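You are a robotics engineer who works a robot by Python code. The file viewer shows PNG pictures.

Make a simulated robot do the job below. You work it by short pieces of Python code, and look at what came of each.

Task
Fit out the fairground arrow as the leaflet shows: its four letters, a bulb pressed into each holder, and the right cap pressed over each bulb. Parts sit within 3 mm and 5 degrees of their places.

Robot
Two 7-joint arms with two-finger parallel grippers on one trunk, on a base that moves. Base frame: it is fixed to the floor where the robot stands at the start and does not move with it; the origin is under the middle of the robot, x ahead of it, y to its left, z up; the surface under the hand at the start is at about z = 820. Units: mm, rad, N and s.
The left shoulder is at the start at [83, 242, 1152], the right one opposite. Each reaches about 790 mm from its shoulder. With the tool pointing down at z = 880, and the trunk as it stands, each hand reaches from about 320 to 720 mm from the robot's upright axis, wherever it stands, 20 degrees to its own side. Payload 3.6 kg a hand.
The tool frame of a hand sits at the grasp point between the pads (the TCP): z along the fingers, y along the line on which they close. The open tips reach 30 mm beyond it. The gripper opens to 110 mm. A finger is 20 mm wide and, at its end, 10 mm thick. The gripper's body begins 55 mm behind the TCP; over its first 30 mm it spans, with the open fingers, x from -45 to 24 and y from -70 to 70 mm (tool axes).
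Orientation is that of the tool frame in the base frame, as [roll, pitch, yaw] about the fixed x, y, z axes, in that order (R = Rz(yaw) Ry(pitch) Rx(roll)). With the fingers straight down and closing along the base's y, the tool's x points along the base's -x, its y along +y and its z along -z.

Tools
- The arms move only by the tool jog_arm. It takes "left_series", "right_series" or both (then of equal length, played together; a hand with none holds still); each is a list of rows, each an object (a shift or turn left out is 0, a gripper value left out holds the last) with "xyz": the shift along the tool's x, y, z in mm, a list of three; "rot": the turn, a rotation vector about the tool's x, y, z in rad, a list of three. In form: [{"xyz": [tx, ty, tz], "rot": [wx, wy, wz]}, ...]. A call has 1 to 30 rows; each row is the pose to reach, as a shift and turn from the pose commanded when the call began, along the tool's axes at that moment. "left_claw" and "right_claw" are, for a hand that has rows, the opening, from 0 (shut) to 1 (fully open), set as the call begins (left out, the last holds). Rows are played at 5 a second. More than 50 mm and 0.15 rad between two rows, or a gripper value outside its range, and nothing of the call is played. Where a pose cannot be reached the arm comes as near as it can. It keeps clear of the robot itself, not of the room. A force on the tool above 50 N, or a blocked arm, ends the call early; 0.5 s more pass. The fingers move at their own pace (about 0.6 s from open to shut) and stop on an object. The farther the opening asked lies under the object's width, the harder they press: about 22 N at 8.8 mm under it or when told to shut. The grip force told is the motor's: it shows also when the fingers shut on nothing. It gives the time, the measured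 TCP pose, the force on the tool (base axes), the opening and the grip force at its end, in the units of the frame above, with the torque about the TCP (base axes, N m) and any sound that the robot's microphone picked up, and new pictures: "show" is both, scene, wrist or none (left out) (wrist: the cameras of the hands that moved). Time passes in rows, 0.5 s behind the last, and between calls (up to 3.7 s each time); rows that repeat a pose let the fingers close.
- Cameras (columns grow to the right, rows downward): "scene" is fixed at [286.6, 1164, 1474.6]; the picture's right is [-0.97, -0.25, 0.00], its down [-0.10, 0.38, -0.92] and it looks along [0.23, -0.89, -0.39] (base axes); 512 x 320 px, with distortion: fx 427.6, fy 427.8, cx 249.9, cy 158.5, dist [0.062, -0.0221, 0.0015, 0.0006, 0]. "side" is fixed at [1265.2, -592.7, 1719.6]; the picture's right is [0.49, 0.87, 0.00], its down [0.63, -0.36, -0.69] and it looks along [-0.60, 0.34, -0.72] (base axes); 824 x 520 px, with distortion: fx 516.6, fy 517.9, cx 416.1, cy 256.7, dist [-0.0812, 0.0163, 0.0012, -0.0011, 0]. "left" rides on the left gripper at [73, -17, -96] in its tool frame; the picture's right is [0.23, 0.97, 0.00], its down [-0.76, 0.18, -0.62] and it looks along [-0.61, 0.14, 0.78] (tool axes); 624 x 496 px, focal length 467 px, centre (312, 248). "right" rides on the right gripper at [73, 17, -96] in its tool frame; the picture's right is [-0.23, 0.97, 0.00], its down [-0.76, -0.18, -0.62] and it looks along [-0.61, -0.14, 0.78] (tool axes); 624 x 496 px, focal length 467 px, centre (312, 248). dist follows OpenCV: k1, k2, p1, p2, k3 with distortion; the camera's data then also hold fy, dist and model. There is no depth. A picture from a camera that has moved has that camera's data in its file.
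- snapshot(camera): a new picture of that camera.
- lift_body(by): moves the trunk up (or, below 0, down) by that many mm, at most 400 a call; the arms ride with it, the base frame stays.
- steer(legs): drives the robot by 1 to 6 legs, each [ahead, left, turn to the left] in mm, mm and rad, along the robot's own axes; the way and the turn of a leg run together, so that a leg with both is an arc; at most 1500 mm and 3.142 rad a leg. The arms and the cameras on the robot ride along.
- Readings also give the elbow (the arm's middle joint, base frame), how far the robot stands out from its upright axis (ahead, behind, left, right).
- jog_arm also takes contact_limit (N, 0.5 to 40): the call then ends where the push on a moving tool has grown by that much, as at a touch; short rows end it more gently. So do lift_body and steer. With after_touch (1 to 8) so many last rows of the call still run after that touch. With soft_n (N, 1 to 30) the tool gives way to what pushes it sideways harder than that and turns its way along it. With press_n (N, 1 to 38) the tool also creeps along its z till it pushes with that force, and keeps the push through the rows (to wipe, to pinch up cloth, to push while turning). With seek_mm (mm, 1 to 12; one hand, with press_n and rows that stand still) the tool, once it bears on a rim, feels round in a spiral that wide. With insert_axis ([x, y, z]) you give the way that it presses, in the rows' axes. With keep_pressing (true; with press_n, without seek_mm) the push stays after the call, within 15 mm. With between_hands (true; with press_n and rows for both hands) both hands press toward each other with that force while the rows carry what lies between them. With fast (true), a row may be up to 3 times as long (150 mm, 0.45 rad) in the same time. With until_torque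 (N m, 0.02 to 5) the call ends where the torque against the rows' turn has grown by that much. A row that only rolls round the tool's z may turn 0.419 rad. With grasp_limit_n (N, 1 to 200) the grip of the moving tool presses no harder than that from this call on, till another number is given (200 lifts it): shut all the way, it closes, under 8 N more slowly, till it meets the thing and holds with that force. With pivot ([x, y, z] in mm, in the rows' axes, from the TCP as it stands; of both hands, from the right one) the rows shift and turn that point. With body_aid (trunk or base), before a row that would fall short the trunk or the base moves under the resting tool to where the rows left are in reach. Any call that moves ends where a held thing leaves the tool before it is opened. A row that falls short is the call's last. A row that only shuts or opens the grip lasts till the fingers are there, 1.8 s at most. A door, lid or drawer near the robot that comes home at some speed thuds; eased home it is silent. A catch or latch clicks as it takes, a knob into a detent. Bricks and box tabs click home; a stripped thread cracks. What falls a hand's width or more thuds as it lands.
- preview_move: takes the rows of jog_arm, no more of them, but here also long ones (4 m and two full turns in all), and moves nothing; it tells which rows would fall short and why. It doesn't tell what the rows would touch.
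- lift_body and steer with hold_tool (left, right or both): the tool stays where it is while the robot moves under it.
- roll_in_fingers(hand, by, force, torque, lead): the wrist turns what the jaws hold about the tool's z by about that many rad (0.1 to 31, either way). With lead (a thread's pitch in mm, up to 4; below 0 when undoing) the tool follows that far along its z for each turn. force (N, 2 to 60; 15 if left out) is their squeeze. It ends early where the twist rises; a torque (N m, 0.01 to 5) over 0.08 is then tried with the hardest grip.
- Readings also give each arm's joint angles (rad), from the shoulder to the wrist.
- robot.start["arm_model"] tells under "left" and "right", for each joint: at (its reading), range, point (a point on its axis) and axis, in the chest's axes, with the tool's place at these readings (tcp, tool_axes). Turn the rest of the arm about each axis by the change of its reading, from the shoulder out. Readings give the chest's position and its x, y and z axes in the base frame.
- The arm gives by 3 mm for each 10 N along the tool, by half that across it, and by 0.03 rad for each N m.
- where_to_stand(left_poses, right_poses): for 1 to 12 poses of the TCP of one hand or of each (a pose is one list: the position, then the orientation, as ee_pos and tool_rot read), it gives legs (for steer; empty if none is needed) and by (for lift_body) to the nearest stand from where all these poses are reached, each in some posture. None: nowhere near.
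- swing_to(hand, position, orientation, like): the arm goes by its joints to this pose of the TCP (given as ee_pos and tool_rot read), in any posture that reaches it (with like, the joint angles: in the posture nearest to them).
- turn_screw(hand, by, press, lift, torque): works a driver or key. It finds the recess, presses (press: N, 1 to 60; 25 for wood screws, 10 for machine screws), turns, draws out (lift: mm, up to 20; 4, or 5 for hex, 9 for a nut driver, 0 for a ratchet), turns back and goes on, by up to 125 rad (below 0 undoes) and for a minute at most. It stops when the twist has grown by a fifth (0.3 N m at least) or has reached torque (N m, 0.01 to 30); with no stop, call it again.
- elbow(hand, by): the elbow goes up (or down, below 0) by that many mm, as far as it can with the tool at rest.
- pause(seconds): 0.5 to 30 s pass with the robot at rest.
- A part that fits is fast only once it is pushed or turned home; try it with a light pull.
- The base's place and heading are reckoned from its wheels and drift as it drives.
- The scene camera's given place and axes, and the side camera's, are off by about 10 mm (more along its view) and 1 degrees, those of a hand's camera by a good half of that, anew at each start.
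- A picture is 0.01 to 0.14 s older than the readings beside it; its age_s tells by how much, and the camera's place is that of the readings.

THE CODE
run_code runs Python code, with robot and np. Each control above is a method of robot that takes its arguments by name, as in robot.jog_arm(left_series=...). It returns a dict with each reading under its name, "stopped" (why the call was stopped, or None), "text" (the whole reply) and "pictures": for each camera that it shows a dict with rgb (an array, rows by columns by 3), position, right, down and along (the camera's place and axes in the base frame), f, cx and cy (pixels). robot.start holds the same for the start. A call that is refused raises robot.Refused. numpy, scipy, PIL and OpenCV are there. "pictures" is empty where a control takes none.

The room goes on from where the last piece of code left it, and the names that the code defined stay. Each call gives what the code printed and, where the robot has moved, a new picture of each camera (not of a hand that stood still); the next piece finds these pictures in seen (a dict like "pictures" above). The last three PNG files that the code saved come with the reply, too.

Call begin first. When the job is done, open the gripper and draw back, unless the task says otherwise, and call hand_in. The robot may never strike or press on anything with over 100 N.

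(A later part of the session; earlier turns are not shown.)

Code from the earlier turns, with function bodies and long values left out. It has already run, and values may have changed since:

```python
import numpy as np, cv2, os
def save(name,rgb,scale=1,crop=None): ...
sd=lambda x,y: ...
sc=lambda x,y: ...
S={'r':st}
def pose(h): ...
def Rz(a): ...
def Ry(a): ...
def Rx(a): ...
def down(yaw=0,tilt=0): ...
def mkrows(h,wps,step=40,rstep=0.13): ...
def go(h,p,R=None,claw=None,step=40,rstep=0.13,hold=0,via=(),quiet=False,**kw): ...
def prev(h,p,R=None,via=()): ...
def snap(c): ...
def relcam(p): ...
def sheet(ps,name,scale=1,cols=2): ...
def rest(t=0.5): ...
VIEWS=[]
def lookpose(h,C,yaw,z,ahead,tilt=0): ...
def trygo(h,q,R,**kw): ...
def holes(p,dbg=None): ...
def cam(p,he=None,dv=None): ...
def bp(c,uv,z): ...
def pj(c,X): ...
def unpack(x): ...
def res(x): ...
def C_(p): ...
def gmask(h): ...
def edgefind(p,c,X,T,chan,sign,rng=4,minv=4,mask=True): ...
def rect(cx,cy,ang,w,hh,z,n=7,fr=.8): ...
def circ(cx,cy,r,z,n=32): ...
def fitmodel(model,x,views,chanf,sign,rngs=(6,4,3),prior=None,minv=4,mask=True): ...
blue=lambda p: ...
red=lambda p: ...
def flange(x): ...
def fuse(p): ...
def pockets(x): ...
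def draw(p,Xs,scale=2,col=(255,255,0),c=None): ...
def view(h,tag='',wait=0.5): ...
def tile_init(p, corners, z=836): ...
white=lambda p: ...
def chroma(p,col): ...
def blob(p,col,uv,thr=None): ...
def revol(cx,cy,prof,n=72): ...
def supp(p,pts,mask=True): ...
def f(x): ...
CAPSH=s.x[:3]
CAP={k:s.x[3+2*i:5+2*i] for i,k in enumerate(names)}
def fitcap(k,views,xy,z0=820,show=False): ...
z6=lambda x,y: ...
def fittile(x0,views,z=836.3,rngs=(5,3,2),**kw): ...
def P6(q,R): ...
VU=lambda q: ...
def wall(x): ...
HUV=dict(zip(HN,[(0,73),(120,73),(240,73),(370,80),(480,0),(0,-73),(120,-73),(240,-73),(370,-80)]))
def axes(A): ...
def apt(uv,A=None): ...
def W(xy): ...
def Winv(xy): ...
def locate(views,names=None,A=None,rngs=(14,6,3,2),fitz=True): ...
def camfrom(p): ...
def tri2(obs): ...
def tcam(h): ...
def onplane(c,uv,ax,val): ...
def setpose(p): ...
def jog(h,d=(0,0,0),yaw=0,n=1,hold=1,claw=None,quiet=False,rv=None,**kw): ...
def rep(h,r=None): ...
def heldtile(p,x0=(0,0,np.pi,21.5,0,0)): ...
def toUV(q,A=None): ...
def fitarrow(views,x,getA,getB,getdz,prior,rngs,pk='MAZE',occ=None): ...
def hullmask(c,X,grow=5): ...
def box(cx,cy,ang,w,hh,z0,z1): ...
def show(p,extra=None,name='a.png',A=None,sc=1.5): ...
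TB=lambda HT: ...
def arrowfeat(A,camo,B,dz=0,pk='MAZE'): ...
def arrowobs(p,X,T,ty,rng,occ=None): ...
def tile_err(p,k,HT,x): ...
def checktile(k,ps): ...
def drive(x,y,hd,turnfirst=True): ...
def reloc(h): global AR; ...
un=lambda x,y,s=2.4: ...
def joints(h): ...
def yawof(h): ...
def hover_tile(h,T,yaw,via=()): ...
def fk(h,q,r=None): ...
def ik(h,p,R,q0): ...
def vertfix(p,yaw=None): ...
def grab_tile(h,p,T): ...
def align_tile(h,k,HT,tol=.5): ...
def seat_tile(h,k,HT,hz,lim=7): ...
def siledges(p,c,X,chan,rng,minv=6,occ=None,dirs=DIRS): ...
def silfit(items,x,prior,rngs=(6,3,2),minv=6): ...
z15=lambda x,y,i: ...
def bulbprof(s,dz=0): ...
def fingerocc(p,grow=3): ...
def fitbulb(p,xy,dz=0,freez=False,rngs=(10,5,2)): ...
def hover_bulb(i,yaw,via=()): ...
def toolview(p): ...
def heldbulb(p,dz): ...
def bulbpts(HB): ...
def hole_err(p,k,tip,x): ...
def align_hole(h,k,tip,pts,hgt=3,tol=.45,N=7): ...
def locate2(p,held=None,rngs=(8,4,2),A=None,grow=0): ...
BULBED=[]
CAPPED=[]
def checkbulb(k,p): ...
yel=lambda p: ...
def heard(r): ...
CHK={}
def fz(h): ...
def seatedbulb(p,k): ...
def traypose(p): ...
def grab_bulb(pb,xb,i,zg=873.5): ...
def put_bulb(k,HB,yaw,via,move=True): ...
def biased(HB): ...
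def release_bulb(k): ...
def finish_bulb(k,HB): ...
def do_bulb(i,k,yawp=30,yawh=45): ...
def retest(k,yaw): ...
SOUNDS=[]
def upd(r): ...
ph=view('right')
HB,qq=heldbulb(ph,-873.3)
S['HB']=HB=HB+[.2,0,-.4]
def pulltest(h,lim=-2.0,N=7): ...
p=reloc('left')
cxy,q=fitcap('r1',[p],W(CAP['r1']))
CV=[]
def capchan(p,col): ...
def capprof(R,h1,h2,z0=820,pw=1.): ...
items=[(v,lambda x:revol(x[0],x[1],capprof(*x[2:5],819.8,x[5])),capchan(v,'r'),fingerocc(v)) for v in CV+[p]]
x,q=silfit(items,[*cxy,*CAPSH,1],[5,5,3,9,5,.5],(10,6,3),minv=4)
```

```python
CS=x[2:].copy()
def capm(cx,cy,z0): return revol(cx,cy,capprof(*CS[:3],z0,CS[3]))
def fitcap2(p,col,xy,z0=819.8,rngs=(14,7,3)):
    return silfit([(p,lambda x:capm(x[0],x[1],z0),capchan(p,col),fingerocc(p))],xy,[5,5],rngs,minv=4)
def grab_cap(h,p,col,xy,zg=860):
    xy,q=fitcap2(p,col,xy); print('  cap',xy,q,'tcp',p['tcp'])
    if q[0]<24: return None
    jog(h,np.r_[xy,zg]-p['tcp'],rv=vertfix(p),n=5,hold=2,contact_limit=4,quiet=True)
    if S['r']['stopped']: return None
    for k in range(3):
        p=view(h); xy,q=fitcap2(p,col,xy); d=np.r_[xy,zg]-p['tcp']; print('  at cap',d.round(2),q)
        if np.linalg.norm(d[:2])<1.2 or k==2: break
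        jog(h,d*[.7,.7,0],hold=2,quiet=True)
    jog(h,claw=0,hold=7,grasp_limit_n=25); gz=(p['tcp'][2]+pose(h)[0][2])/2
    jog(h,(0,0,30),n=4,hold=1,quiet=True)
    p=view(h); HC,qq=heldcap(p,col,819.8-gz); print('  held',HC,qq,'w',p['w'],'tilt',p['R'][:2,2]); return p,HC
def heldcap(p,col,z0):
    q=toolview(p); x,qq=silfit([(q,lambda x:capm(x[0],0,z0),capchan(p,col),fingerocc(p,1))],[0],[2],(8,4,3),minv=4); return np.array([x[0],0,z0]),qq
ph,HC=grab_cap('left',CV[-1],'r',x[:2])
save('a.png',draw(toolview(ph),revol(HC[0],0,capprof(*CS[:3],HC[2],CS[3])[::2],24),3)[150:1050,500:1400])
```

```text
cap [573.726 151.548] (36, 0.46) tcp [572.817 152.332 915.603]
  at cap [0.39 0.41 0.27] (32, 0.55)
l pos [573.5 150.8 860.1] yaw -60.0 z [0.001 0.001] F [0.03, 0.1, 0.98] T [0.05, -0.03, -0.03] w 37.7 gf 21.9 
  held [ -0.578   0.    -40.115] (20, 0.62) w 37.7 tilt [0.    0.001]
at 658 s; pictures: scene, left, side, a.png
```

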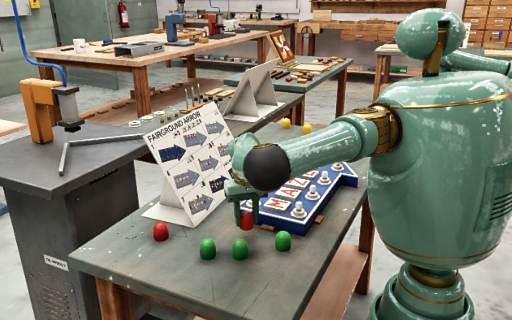

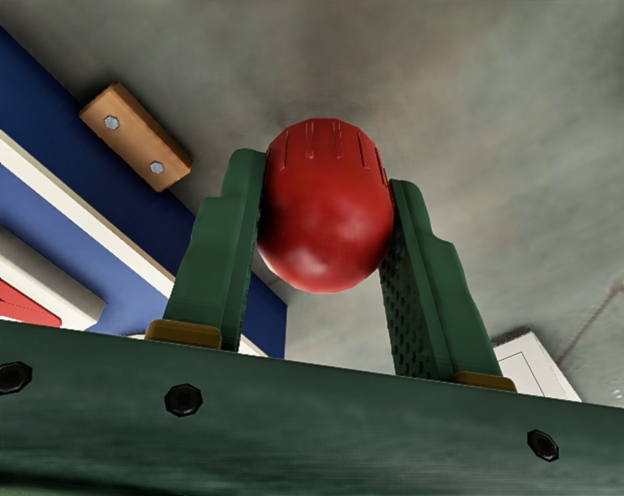

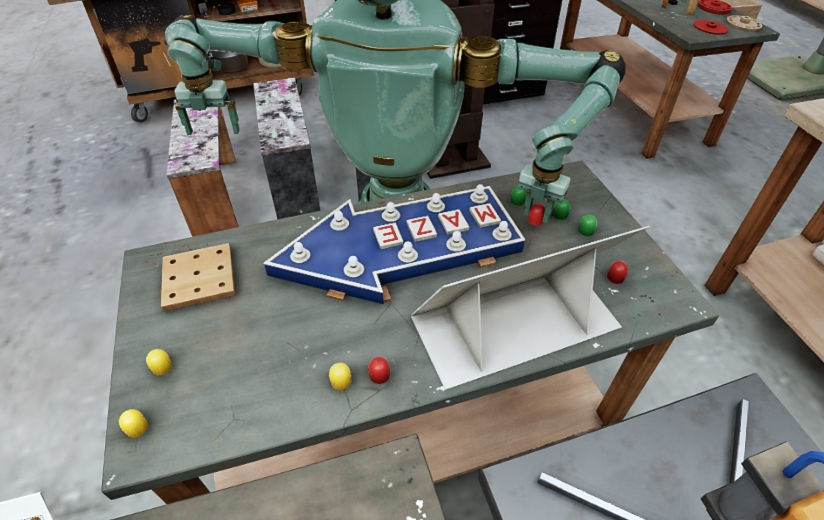

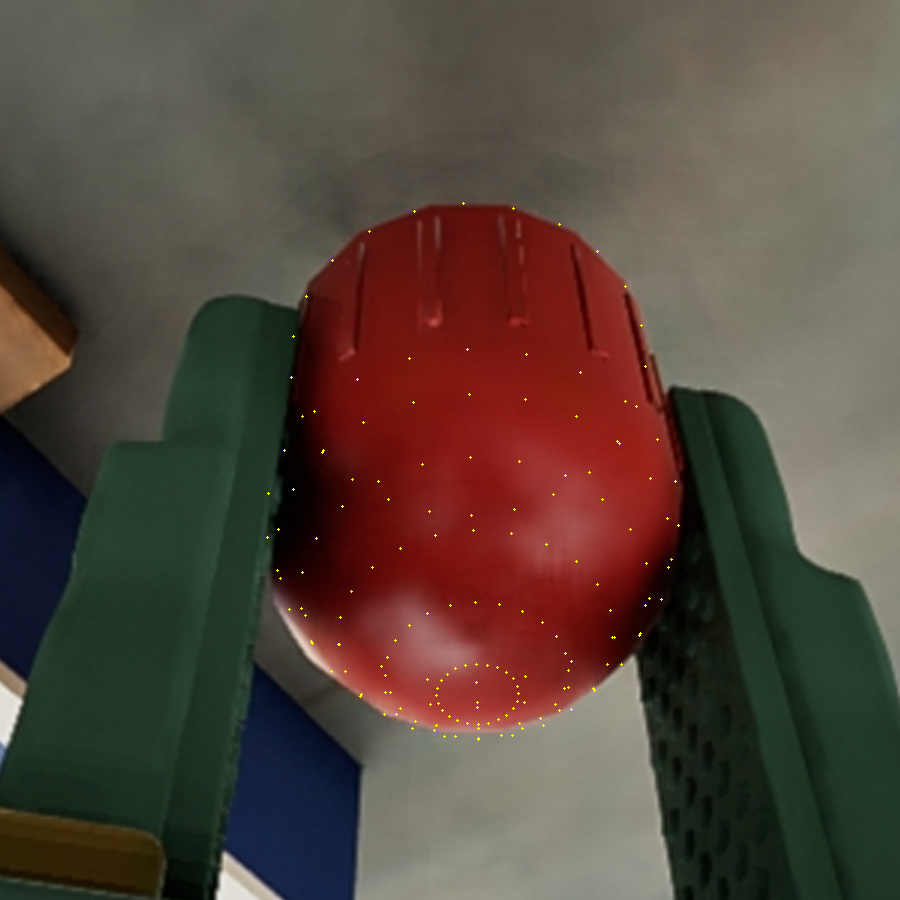

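```python
def cappts(HC): return revol(HC[0],0,capprof(CS[0]+.5,CS[1],CS[2],HC[2],1.1)[::2],16)
def hover_cap(h,k,HC,yaw,via):
    tip=[HC[0],0,HC[2]]
    wp=list(via)+[([*apt(HUV[k]),980],down(yaw))]
    t=robot.preview_move(**{h+'_series':mkrows(h,wp+[([*apt(HUV[k]),900],down(yaw))])})['text']
    if 'every' not in t: print(t); return None
    go(h,[*apt(HUV[k]),955],down(yaw),via=wp,quiet=True,hold=1)
    p,x,hz,e=align_hole(h,k,tip,cappts(HC),hgt=33,tol=1.2,N=4)
    if e>1.8: print('not aligned above'); return None
    jog(h,[0,0,3.3-hz],n=5,hold=1,contact_limit=3,quiet=True)
    if S['r']['stopped']: return None
    return align_hole(h,k,tip,cappts(HC),hgt=3.3,tol=.55)
p0,_=pose('left')
res_=hover_cap('left','F1',HC,-25,[([p0[0],p0[1],980],None)])
p,x,hz,e=res_; _=show(p,A=x,sc=2)
```

```text
(87, 0.16) err [-1.59  0.84] height 40.1 tilt 0.0045 A [ 0.9  -0.39 -0.  ] 0.44
   (84, 0.14) err [ 0.74 -0.57] height 34.29 tilt 0.0052 A [ 0.94  0.36 -0.  ] -0.06
   (55, 0.13) err [ 0.46 -0.92] height 4.0 tilt 0.0054 A [ 1.24  0.29 -0.  ] -0.16
   (59, 0.17) err [-0.02  0.3 ] height 3.63 tilt 0.006 A [ 0.69 -0.15 -0.  ] 0.42
at 666 s; pictures: scene, left, side, a.png
```

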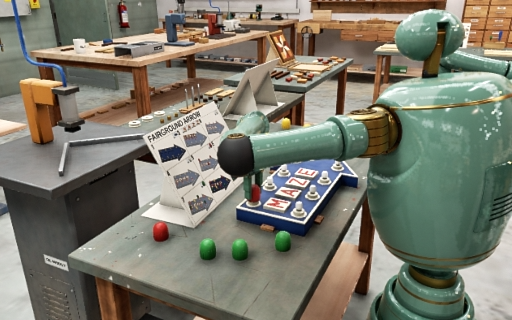

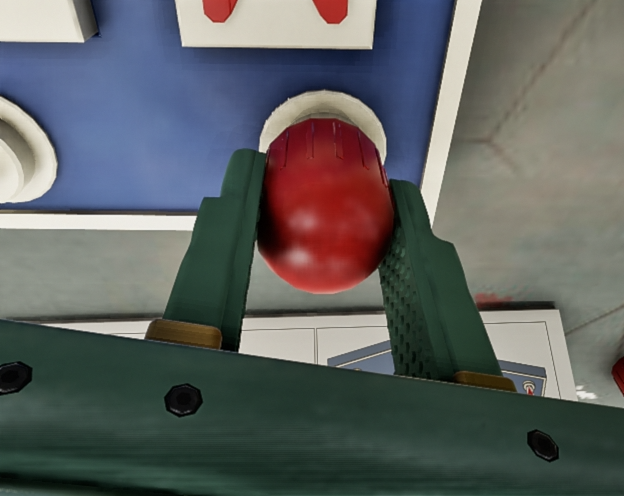

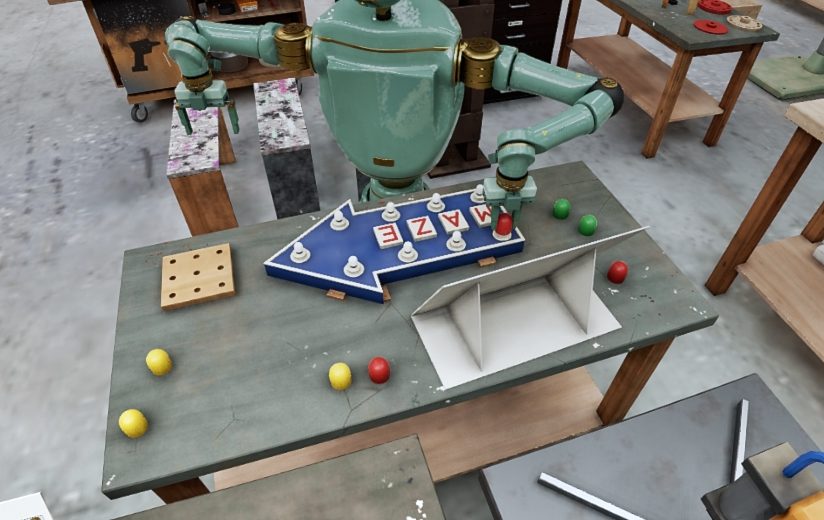

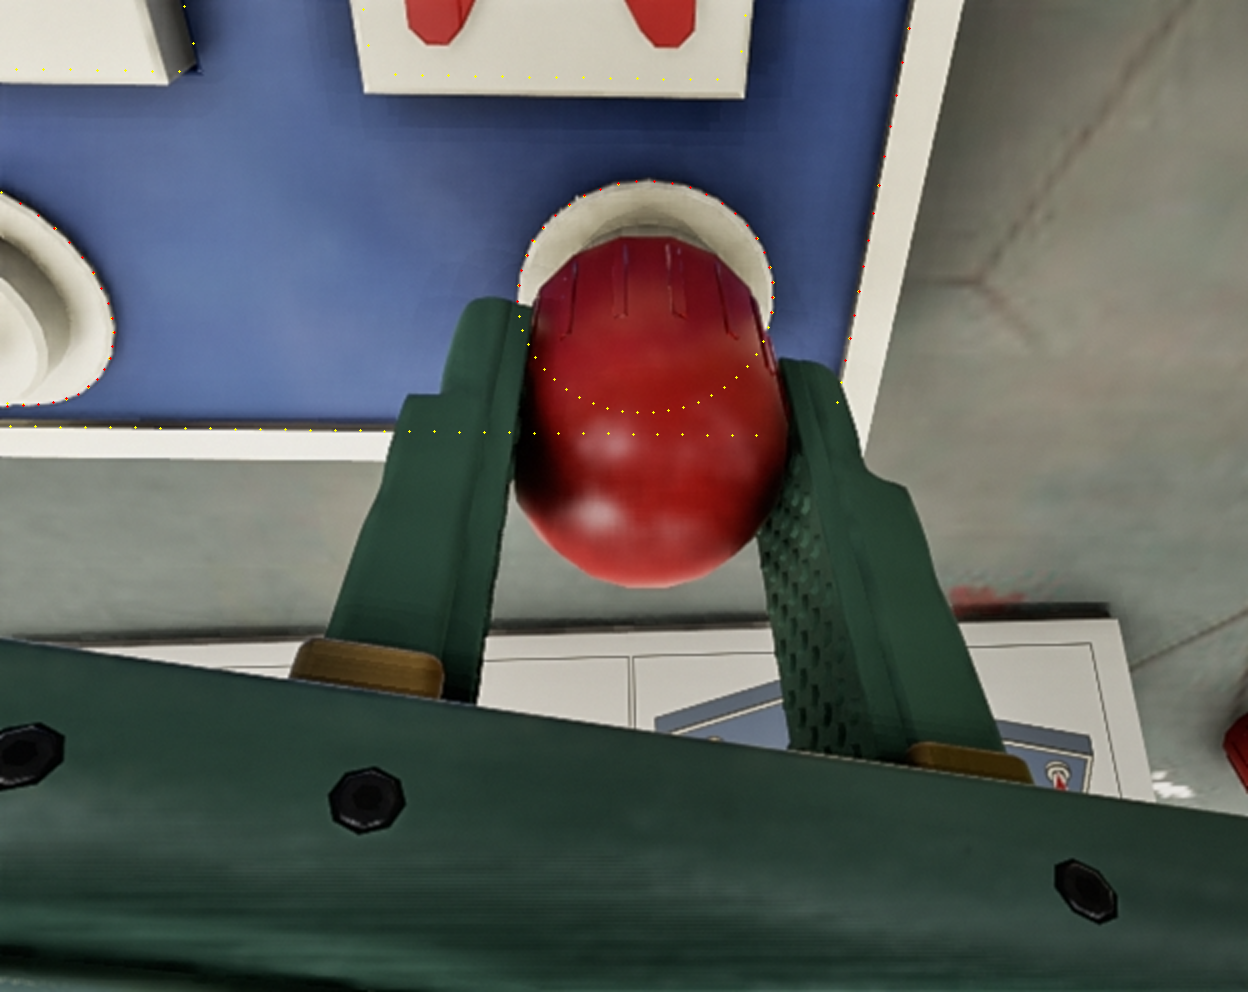

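```python
def press_cap(h,k,HC,hz,lim=12):
    tip=[HC[0],0,HC[2]]
    r=jog(h,[0,0,-hz-18],n=24,hold=0,contact_limit=lim); sn=heard(r)
    p=view(h); x,q=locate2(p,cappts(HC),grow=2); d,hz=hole_err(p,k,tip,x); print('  on',d.round(2),hz.round(2),'rim z by tcp',(p['tcp'][2]+HC[2]).round(1),'Fz',fz(h),'in hand',heldcap(p,COL[k],HC[2])[0])
    return p,hz,sn
COL=dict(F1='r',F2='y',F3='g',F4='r',T='y',N1='g',N2='y',N3='r',N4='g')
p,hz,sn=press_cap('left','F1',HC,hz); save('a.png',p['rgb'],4,(220,60,430,310))
```

```text
!! 670.4 heard: snap
l pos [580.6  35.7 903.7] yaw -24.9 z [ 0.005 -0.002] F [-0.5, 1.7, 1.0] T [0.02, 0.03, 0.07] w 37.0 gf 21.5 STOP stopped in row 22 (left hand): the force on the tool changed by as much as was asked; the commanded pose now lies on the row's line, as far along as t
   > heard: snap
  on [ 0.17 -0.14] -9.79 rim z by tcp 863.3 Fz 1.53 in hand [ -0.557   0.    -40.115]
at 671 s; pictures: scene, left, side, a.png
```

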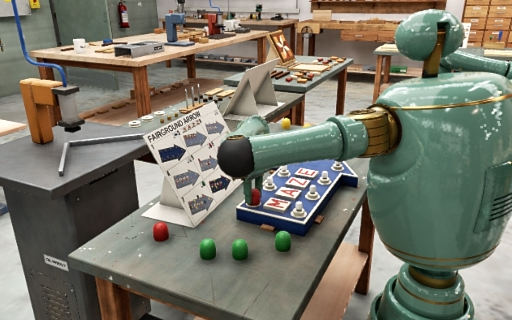

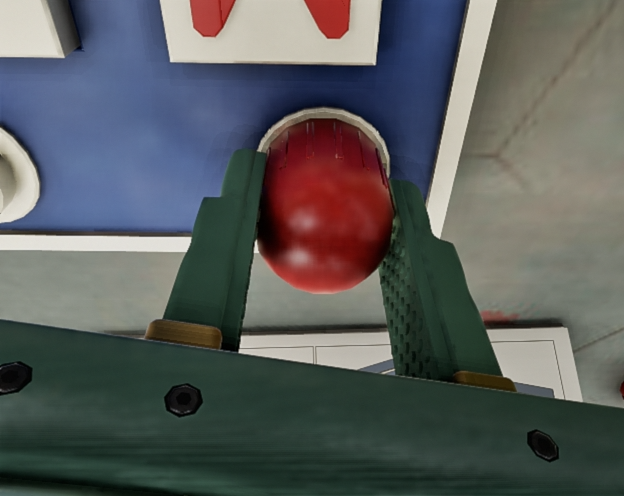

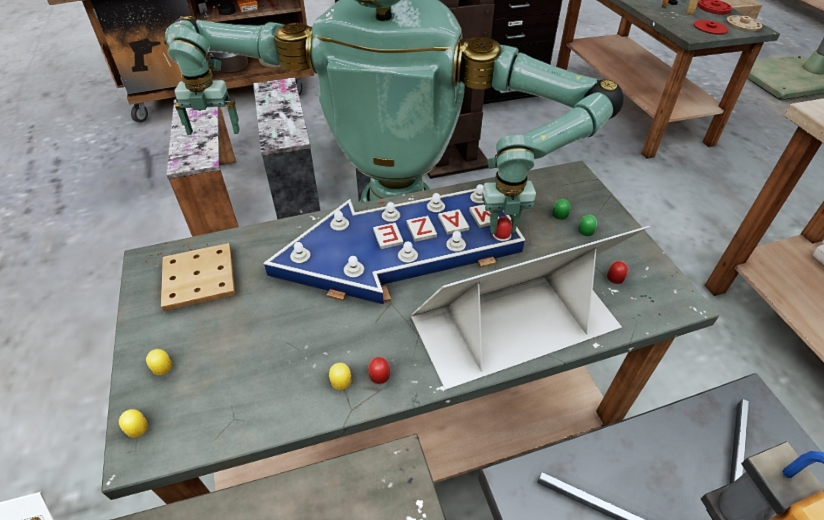

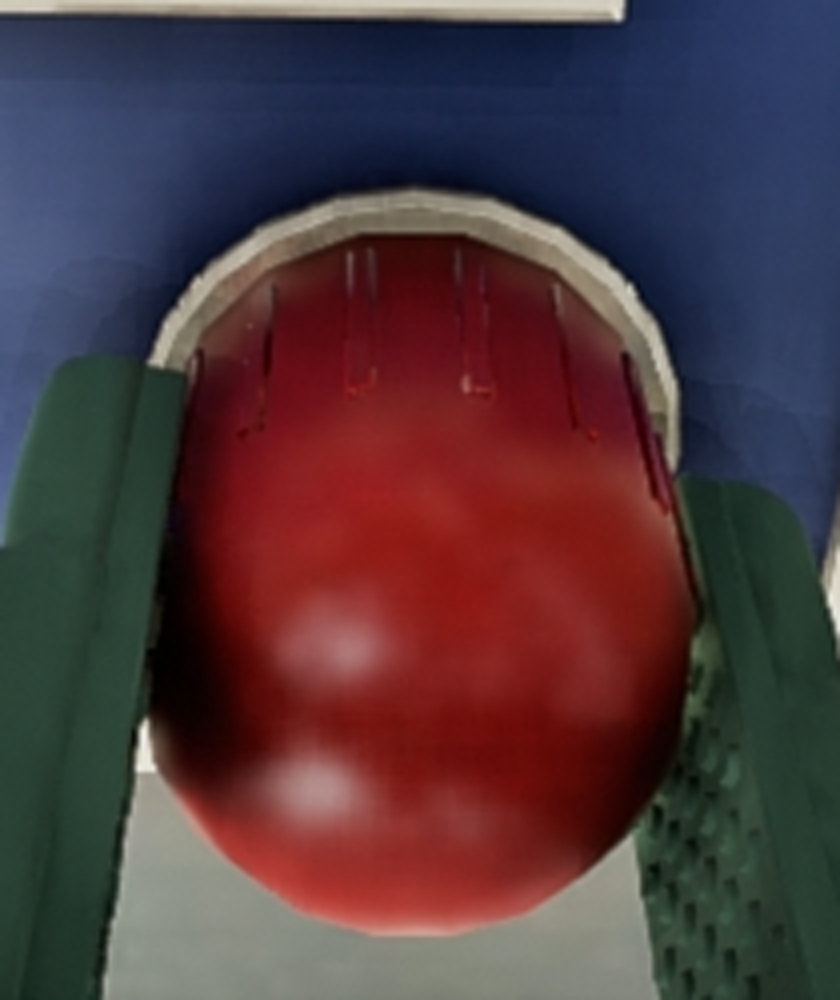

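```python
CCHK={}
def seatedcap(p,k):
    x,q=locate2(p); xy=apt(HUV[k],x[:3]); col=COL[k]
    t,qq=silfit([(p,lambda y:capm(y[0],y[1],862.5+x[3]),capchan(p,col),fingerocc(p))],xy,[5,5],(8,4,3),minv=4)
    im=draw(p,circ(*xy,23,862+x[3])[0],2); u=pj(C_(p),[*xy,885])[0].astype(int)*2; y0=max(0,u[1]-190); CCHK[k]=im[y0:y0+380,u[0]-190:u[0]+190]
    return 'offset',(t-xy).round(2),qq,q
def finish_cap(h,k):
    if not pulltest(h): return False
    n=len(SOUNDS)
    jog(h,[0,0,-6],n=10,hold=0,contact_limit=10,quiet=True)
    jog(h,claw=0.5,hold=3,quiet=True); jog(h,[0,0,52],n=3,quiet=True); CAPPED.append(k)
    p=view(h); print('  seated',k,seatedcap(p,k))
    jog(h,[0,0,35],n=1,hold=0,quiet=True)
    return len(SOUNDS)==n
ok=finish_cap('left','F1'); print(ok)
r2=W(CAP['r2']); print(r2)
via=[([600,200,990],down(-60)),([720,280,980],down(-97)),([r2[0],r2[1]+30,940],down(-97))]
r=prev('left',[*r2,860],down(-97),via=via)
if ok and 'every' in r['text']:
    go('left',[r2[0],r2[1]+30,930],down(-97),via=via,claw=.58); p=view('left'); print(fitcap2(p,'r',r2)); joints('left')
    print(fk('left',S['r']['left_joint angles'])[2].round())
sheet(list(CCHK.values()),'a.png',1,1)
```

```text
pull 4 steps, rise 0.0 [3.12, -1.4, -4.38]
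l pos [580.6  35.8 903.7] yaw -24.8 z [ 0.006 -0.002] F [0.1, 0.9, 0.7] T [0.01, 0.0, 0.04] w 37.0 gf 22.0 STOP stopped in row 8 (left hand): the force on the tool changed by as much as was asked; the commanded pose now lies on the row's line, as far along as th
  seated F1 ('offset', array([ 0.05, -0.04]), (35, 0.34), (61, 0.13))
True
[803.138 214.304]
every row is in reach
l pos [803.2 245.1 932.7] yaw -97.2 z [-0.001 -0.001] F [0.0, 0.4, -0.4] T [-0.03, 0.01, 0.0] w 63.4 gf 0.1 
(array([804.529, 214.424]), (36, 0.41))
left q [1.803, 1.447, -1.721, 1.171, 2.169, -1.782, -0.702] elbow [531.9, 343.0, 1148.4] chest [105.6, -12.5, 1152.0]
[[ 235.  106. 1149.]
 [ 279.  157. 1149.]
 [ 349.  219. 1149.]
 [ 532.  343. 1148.]
 [ 627.  330. 1141.]
 [ 804.  247. 1123.]
 [ 804.  247. 1068.]]
at 684 s; pictures: scene, left, side, a.png
```

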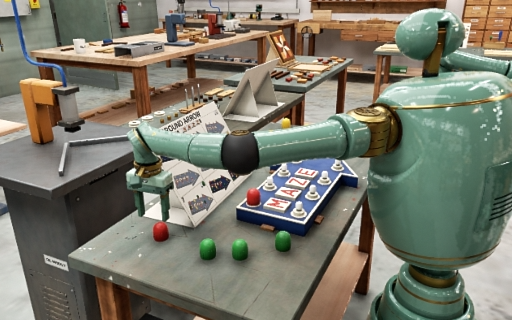

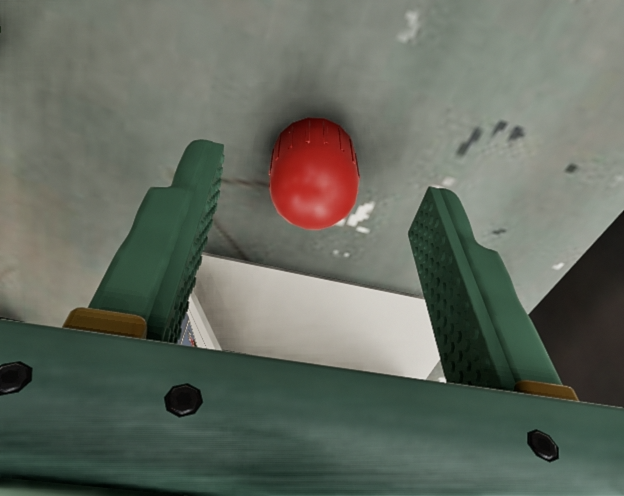

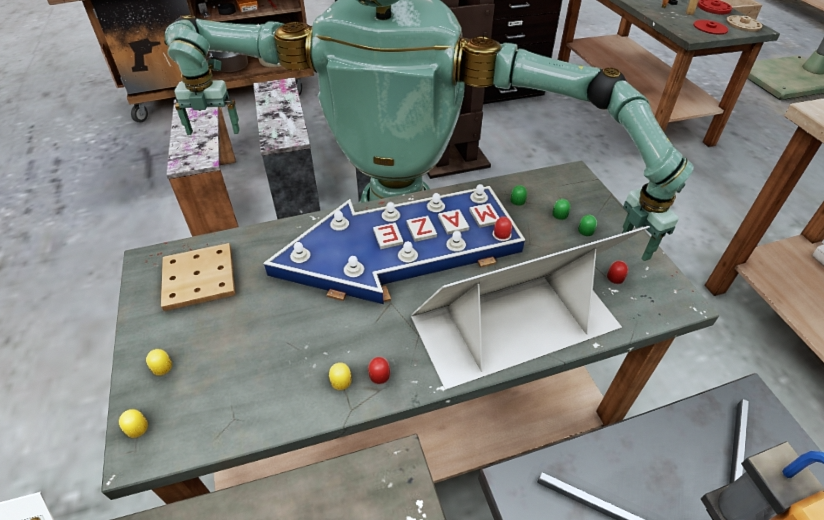

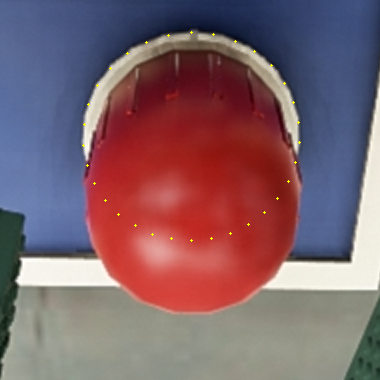

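```python
go('left',[804.5,220,908],down(-97),step=15,hold=1,contact_limit=4); p=view('left')
ph,HC=grab_cap('left',p,'r',[804.5,214.4])
go('left',[720,270,985],down(-90),via=[([800,250,930],down(-97))],quiet=True)
res_=hover_cap('left','N3',HC,-60,[([560,150,990],down(-75))])
if res_:
    p,x,hz,e=res_; _=show(p,A=x,sc=1.5); joints('left')
```

```text
l pos [804.5 219.9 906.7] yaw -97.2 z [ 0.    -0.001] F [0.7, -0.2, -1.0] T [0.01, -0.03, -0.02] w 63.4 gf 0.0 
  cap [804.928 215.2  ] (36, 0.56) tcp [804.179 219.428 907.143]
  at cap [-0.08 -0.22  1.01] (31, 0.69)
l pos [804.5 215.5 859. ] yaw -97.1 z [-0.002  0.009] F [-0.19, 0.33, 0.86] T [0.02, 0.05, 0.0] w 40.4 gf 22.4 
  held [  0.057   0.    -39.193] (20, 0.43) w 40.4 tilt [-0.002  0.009]
   (156, 0.31) err [-0.28  2.4 ] height 43.58 tilt 0.0066 A [-0.65 -0.16  0.  ] 0.3
   (140, 0.3) err [-0.58  0.56] height 33.43 tilt 0.0022 A [ 0.35 -0.58 -0.  ] 0.12
   (105, 0.15) err [-1.25  0.82] height 2.36 tilt 0.0033 A [ 0.34 -1.32 -0.  ] -0.32
   (103, 0.17) err [-0.39 -0.12] height 2.52 tilt 0.0034 A [ 0.49  0.4  -0.  ] -0.51
left q [1.726, 0.473, -1.679, 2.147, 2.04, -1.792, 1.913] elbow [573.5, 51.7, 1134.9] chest [105.6, -14.1, 1148.3]
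at 704 s; pictures: scene, left, side, a.png
```

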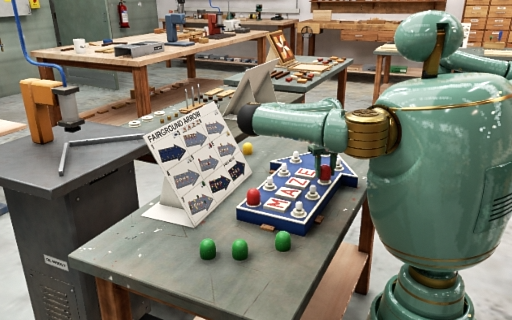

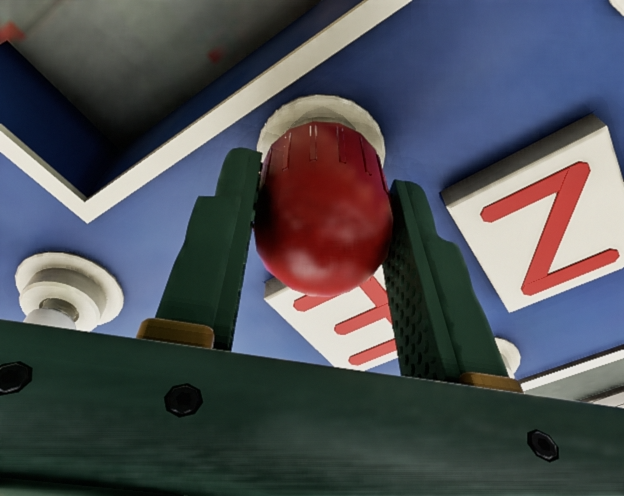

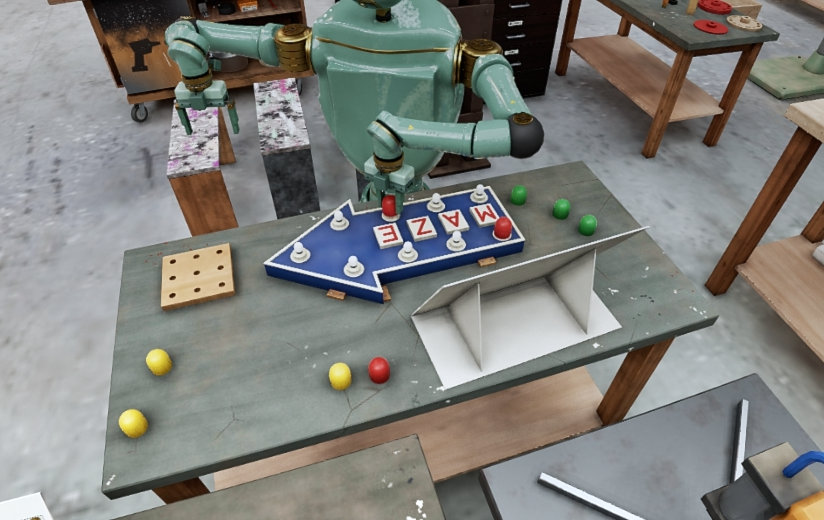

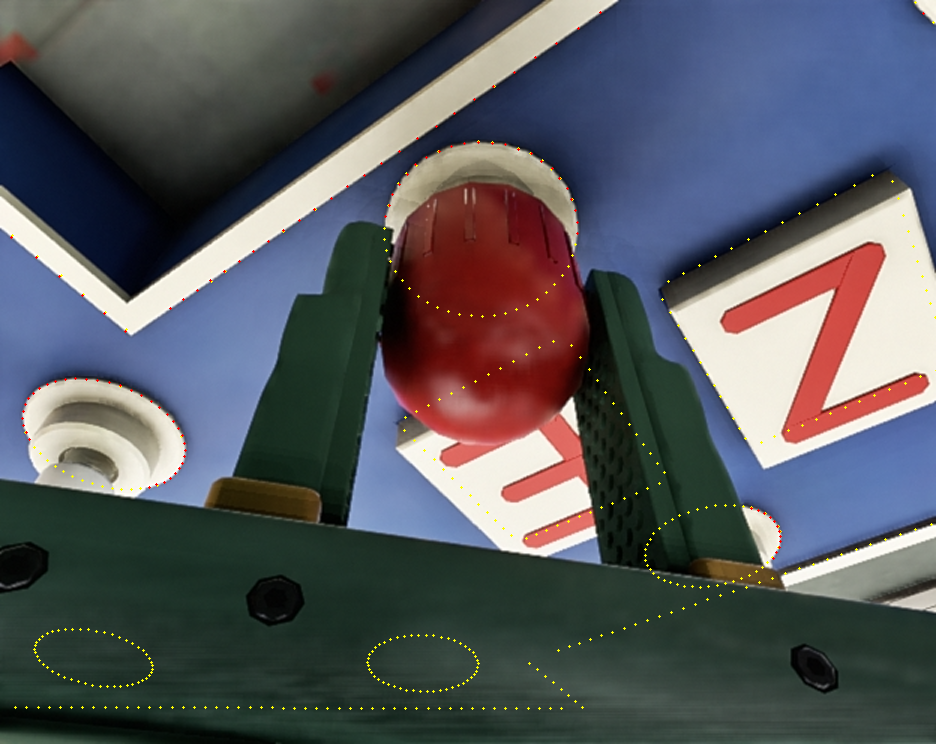

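```python
def heldcapxy(p,col,z0):
    q=toolview(p); return silfit([(q,lambda x:capm(x[0],x[1],z0),capchan(p,col),fingerocc(p,1))],[0,0],[2,2],(8,4,3),minv=4)
print(heldcapxy(p,'r',HC[2]), [heldcapxy(v,'r',-40.1) for v in VIEWS if v['hand']=='left' and 36<v['w']<38.5][:3])
p,hz,sn=press_cap('left','N3',HC,hz)
if sn and hz<-8.5: print(finish_cap('left','N3'))
sheet(list(CCHK.values()),'a.png',1,3)
```

```text
(array([ 0.352, -0.069]), (22, 0.48)) [(array([-0.585, -0.081]), (20, 0.7)), (array([-0.46 , -0.051]), (19, 0.52)), (array([-0.371, -0.103]), (19, 0.41))]
   !! 709.0 heard: snap
l pos [ 384.5 -164.5  902.6] yaw -59.7 z [0.    0.001] F [-0.8, 1.5, 1.6] T [-0.01, 0.08, -0.01] w 40.4 gf 21.9 STOP stopped in row 21 (left hand): the force on the tool changed by as much as was asked; the commanded pose now lies on the row's line, as far along as t
   > heard: snap
  on [ 0.09 -0.7 ] -9.08 rim z by tcp 863.3 Fz 1.54 in hand [  0.264   0.    -39.193]
  pull 2 steps, rise 0.0 [0.18, -1.27, -2.3]
l pos [ 384.5 -164.5  902.6] yaw -59.7 z [0.    0.001] F [0.5, 0.8, 1.8] T [0.01, 0.1, -0.01] w 40.4 gf 22.1 STOP stopped in row 8 (left hand): the force on the tool changed by as much as was asked; the commanded pose now lies on the row's line, as far along as th
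  seated N3 ('offset', array([0.16, 0.11]), (34, 0.44), (104, 0.24))
True
at 717 s; pictures: scene, left, side, a.png
```

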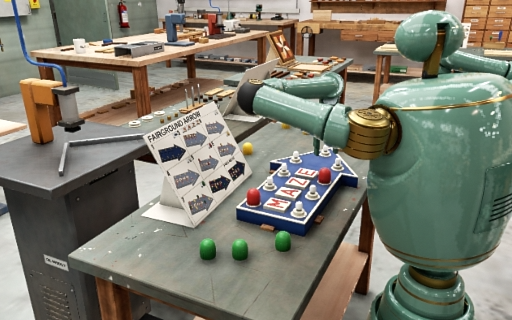

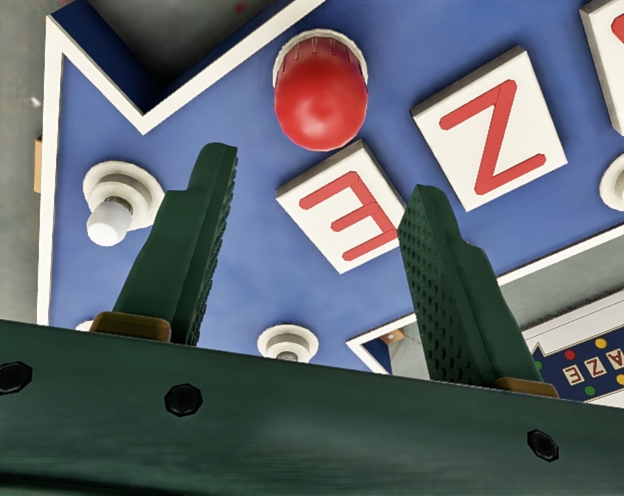

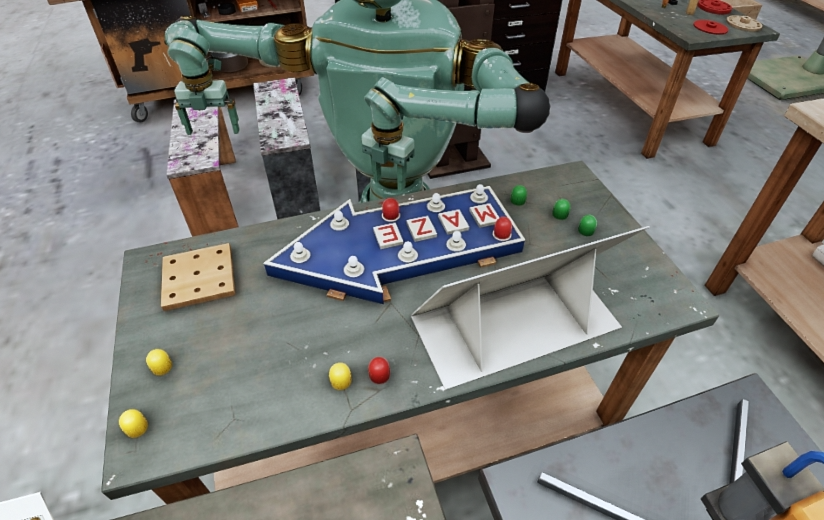

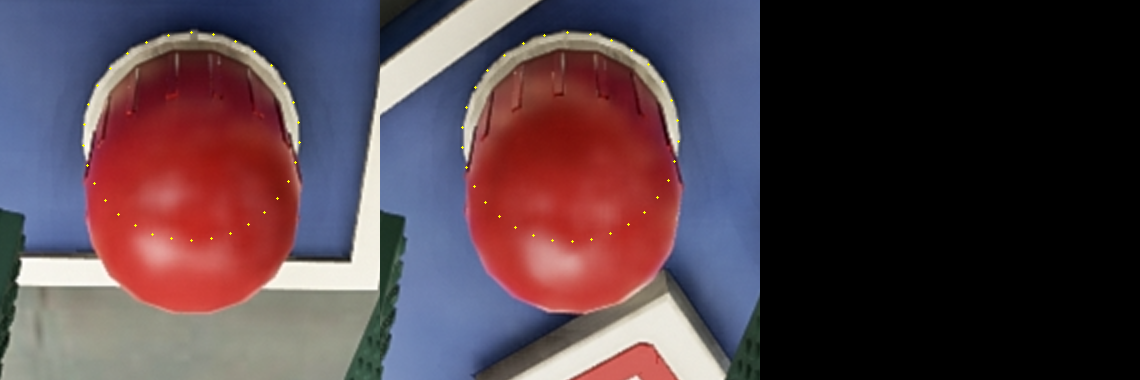

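```python
go('left',[540,0,1050],down(-20),claw=1)
drive(-10,-255,40)
go('right',[480,-330,1020],down(50))
p=reloc('right'); _=show(p); joints('right')
```

```text
l pos [ 537.9    0.8 1050.7] yaw -20.2 z [0.003 0.003] F [0.0, 0.8, -0.1] T [0.0, 0.0, 0.01] w 110.0 gf 0.1 
base [-17.7, -257.3, 0.677] None
l pos [  94.7  214.2 1050. ] yaw 59.7 z [-0.006  0.002] F [-0.3, 1.0, -0.3] T [-0.04, 0.01, 0.0] w 110.0 gf 0.0 
r pos [ 478.7 -375.  1039.5] yaw 51.0 z [ 0.002 -0.004] F [0.5, -0.3, 0.0] T [0.0, 0.01, 0.02] w 109.9 gf 0.0 
r pos [ 481.2 -332.  1020.2] yaw 50.0 z [-0.005  0.001] F [0.4, 0.1, 0.3] T [-0.01, 0.01, 0.02] w 109.9 gf 0.1 
reloc [511.678  51.328  -0.224  -0.567] (129, 0.14) [511.48   51.178  -0.223  -0.5  ] (180, 0.19) shift [ 2.712 -1.771  0.001]
right q [1.618, 1.539, -1.187, 2.318, 2.505, -2.182, 1.361] elbow [425.0, -608.2, 1153.8] chest [33.8, -214.5, 1150.5]
at 726 s; pictures: scene, right, left, side, a.png
```

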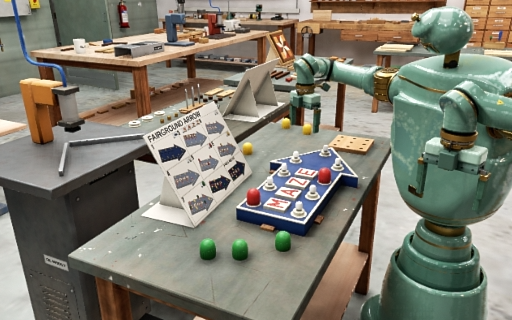

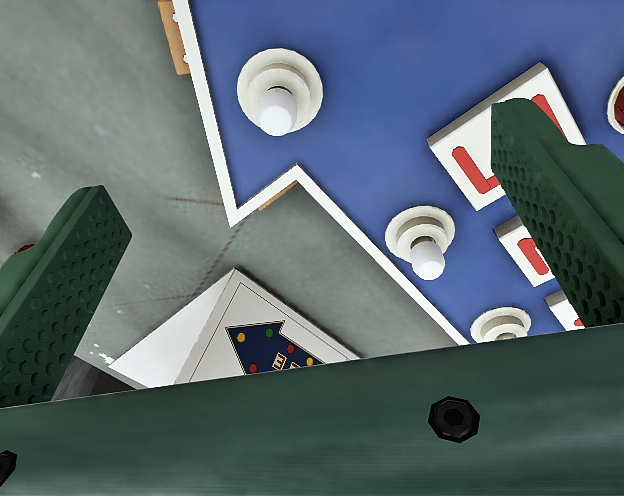

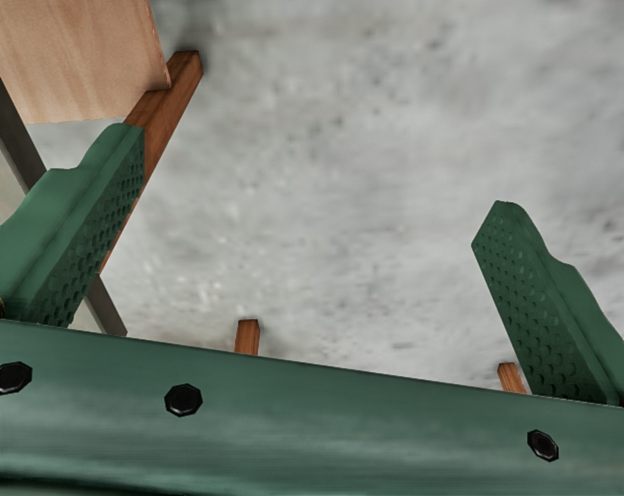

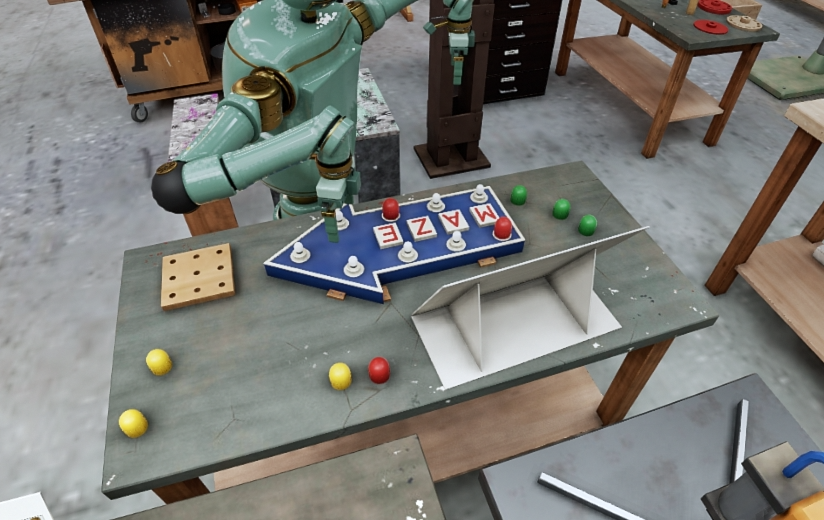

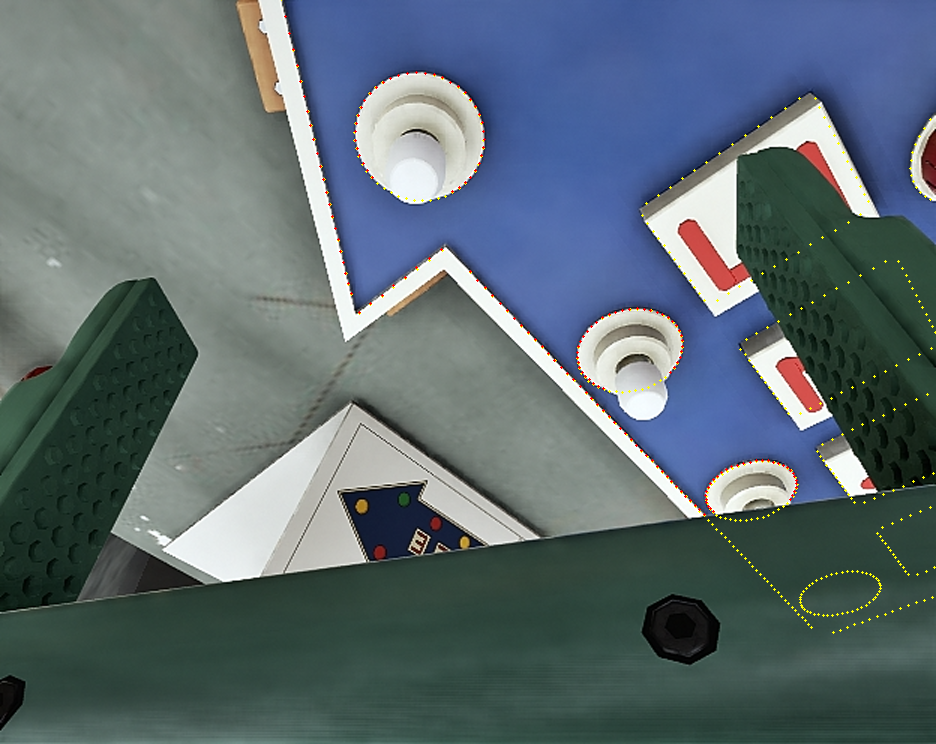

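```python
def fetch_cap(h,name,yaw,via):
    xy=W(CAP[name]); wp=list(via)+[([*xy,945],down(yaw))]
    t=robot.preview_move(**{h+'_series':mkrows(h,wp+[([*xy,858],down(yaw))])})['text']
    if 'every' not in t: print(t); return None
    go(h,[*xy,912],down(yaw),via=wp,claw=.58,hold=1,quiet=True); p=view(h)
    x0,q=fitcap(name,[p],xy); 
    if x0 is None or np.linalg.norm(x0-xy)>10: print('cap not where expected',x0,xy); return None
    g=grab_cap(h,p,name[0],x0)
    if g is None or not(35<g[0]['w']<43): return None
    S['HC']=g[1]; return g[1]
def capprof(R,h1,h2,z0=820,pw=1.): return [(R,z0)]+[(R*np.cos(a)**pw,z0+h1+(h2-h1)*np.sin(a)**pw) for a in np.linspace(0,np.pi/2-1e-3,14)]
def put_cap(h,k,HC,yaw,via):
    p0,_=pose(h)
    res_=hover_cap(h,k,HC,yaw,via)
    if not res_: return False
    p,x,hz,e=res_
    if e>.85: print('not aligned'); return False
    p,hz,sn=press_cap(h,k,HC,hz)
    if not(sn and hz<-8): return False
    return finish_cap(h,k)
HC=fetch_cap('right','r3',78,[([660,-420,990],down(78))])
if HC is not None:
    r3=W(CAP['r3']); print(put_cap('right','F4',HC,50,[([r3[0]-15,r3[1]-15,950],None),([640,-390,985],down(70))]))
sheet(list(CCHK.values()),'a.png',1,3)
```

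```text
cap [ 755.698 -393.983] (35, 0.51) tcp [ 755.096 -393.237  911.738]
  at cap [-0.24 -0.97  0.83] (30, 0.73)
r pos [ 755.2 -394.2  859.5] yaw 77.9 z [ 0.001 -0.001] F [-0.1, 0.02, 0.14] T [0.0, 0.02, -0.03] w 37.7 gf 21.7 
  held [ -1.019   0.    -39.533] (19, 0.5) w 37.7 tilt [ 0.001 -0.001]
   (59, 0.18) err [1.44 0.35] height 44.6 tilt 0.0058 A [-1.09  0.9  -0.  ] 0.01
   (59, 0.27) err [-0.98  0.81] height 32.9 tilt 0.0063 A [-0.23  0.2  -0.  ] -0.9
   (58, 0.33) err [-0.45  0.78] height 32.35 tilt 0.006 A [ 0.31  0.67 -0.  ] -1.05
   (47, 0.11) err [-0.31  1.06] height 4.25 tilt 0.0067 A [-0.13  0.84 -0.  ] 0.13
   (47, 0.15) err [-0.35  1.06] height 4.27 tilt 0.0067 A [-0.22  0.83 -0.  ] 0.1
   (49, 0.12) err [ 0.17 -0.15] height 4.36 tilt 0.007 A [ 0.93  0.78 -0.  ] -0.59
   !! 750.3 heard: snap
r pos [ 507.1 -325.1  901.8] yaw 50.2 z [ 0.005 -0.001] F [-0.8, -4.3, 0.7] T [0.01, 0.02, 0.06] w 37.4 gf 22.8 STOP stopped in row 21 (right hand): the force on the tool changed by as much as was asked; the commanded pose now lies on the row's line, as far along as 
   > heard: snap
  on [0.09 0.37] -9.93 rim z by tcp 862.6 Fz 1.9 in hand [ -0.948   0.    -39.533]
  pull 4 steps, rise 0.0 [-0.82, -1.5, -4.5]
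r pos [ 507.2 -325.1  901.7] yaw 50.2 z [0.004 0.001] F [-1.4, -1.9, 0.6] T [0.08, 0.08, 0.04] w 37.4 gf 21.6 STOP stopped in row 8 (right hand): the force on the tool changed by as much as was asked; the commanded pose now lies on the row's line, as far along as t
  seated F4 ('offset', array([0.08, 0.25]), (34, 0.73), (57, 0.09))
True
at 760 s; pictures: scene, right, side, a.png
```

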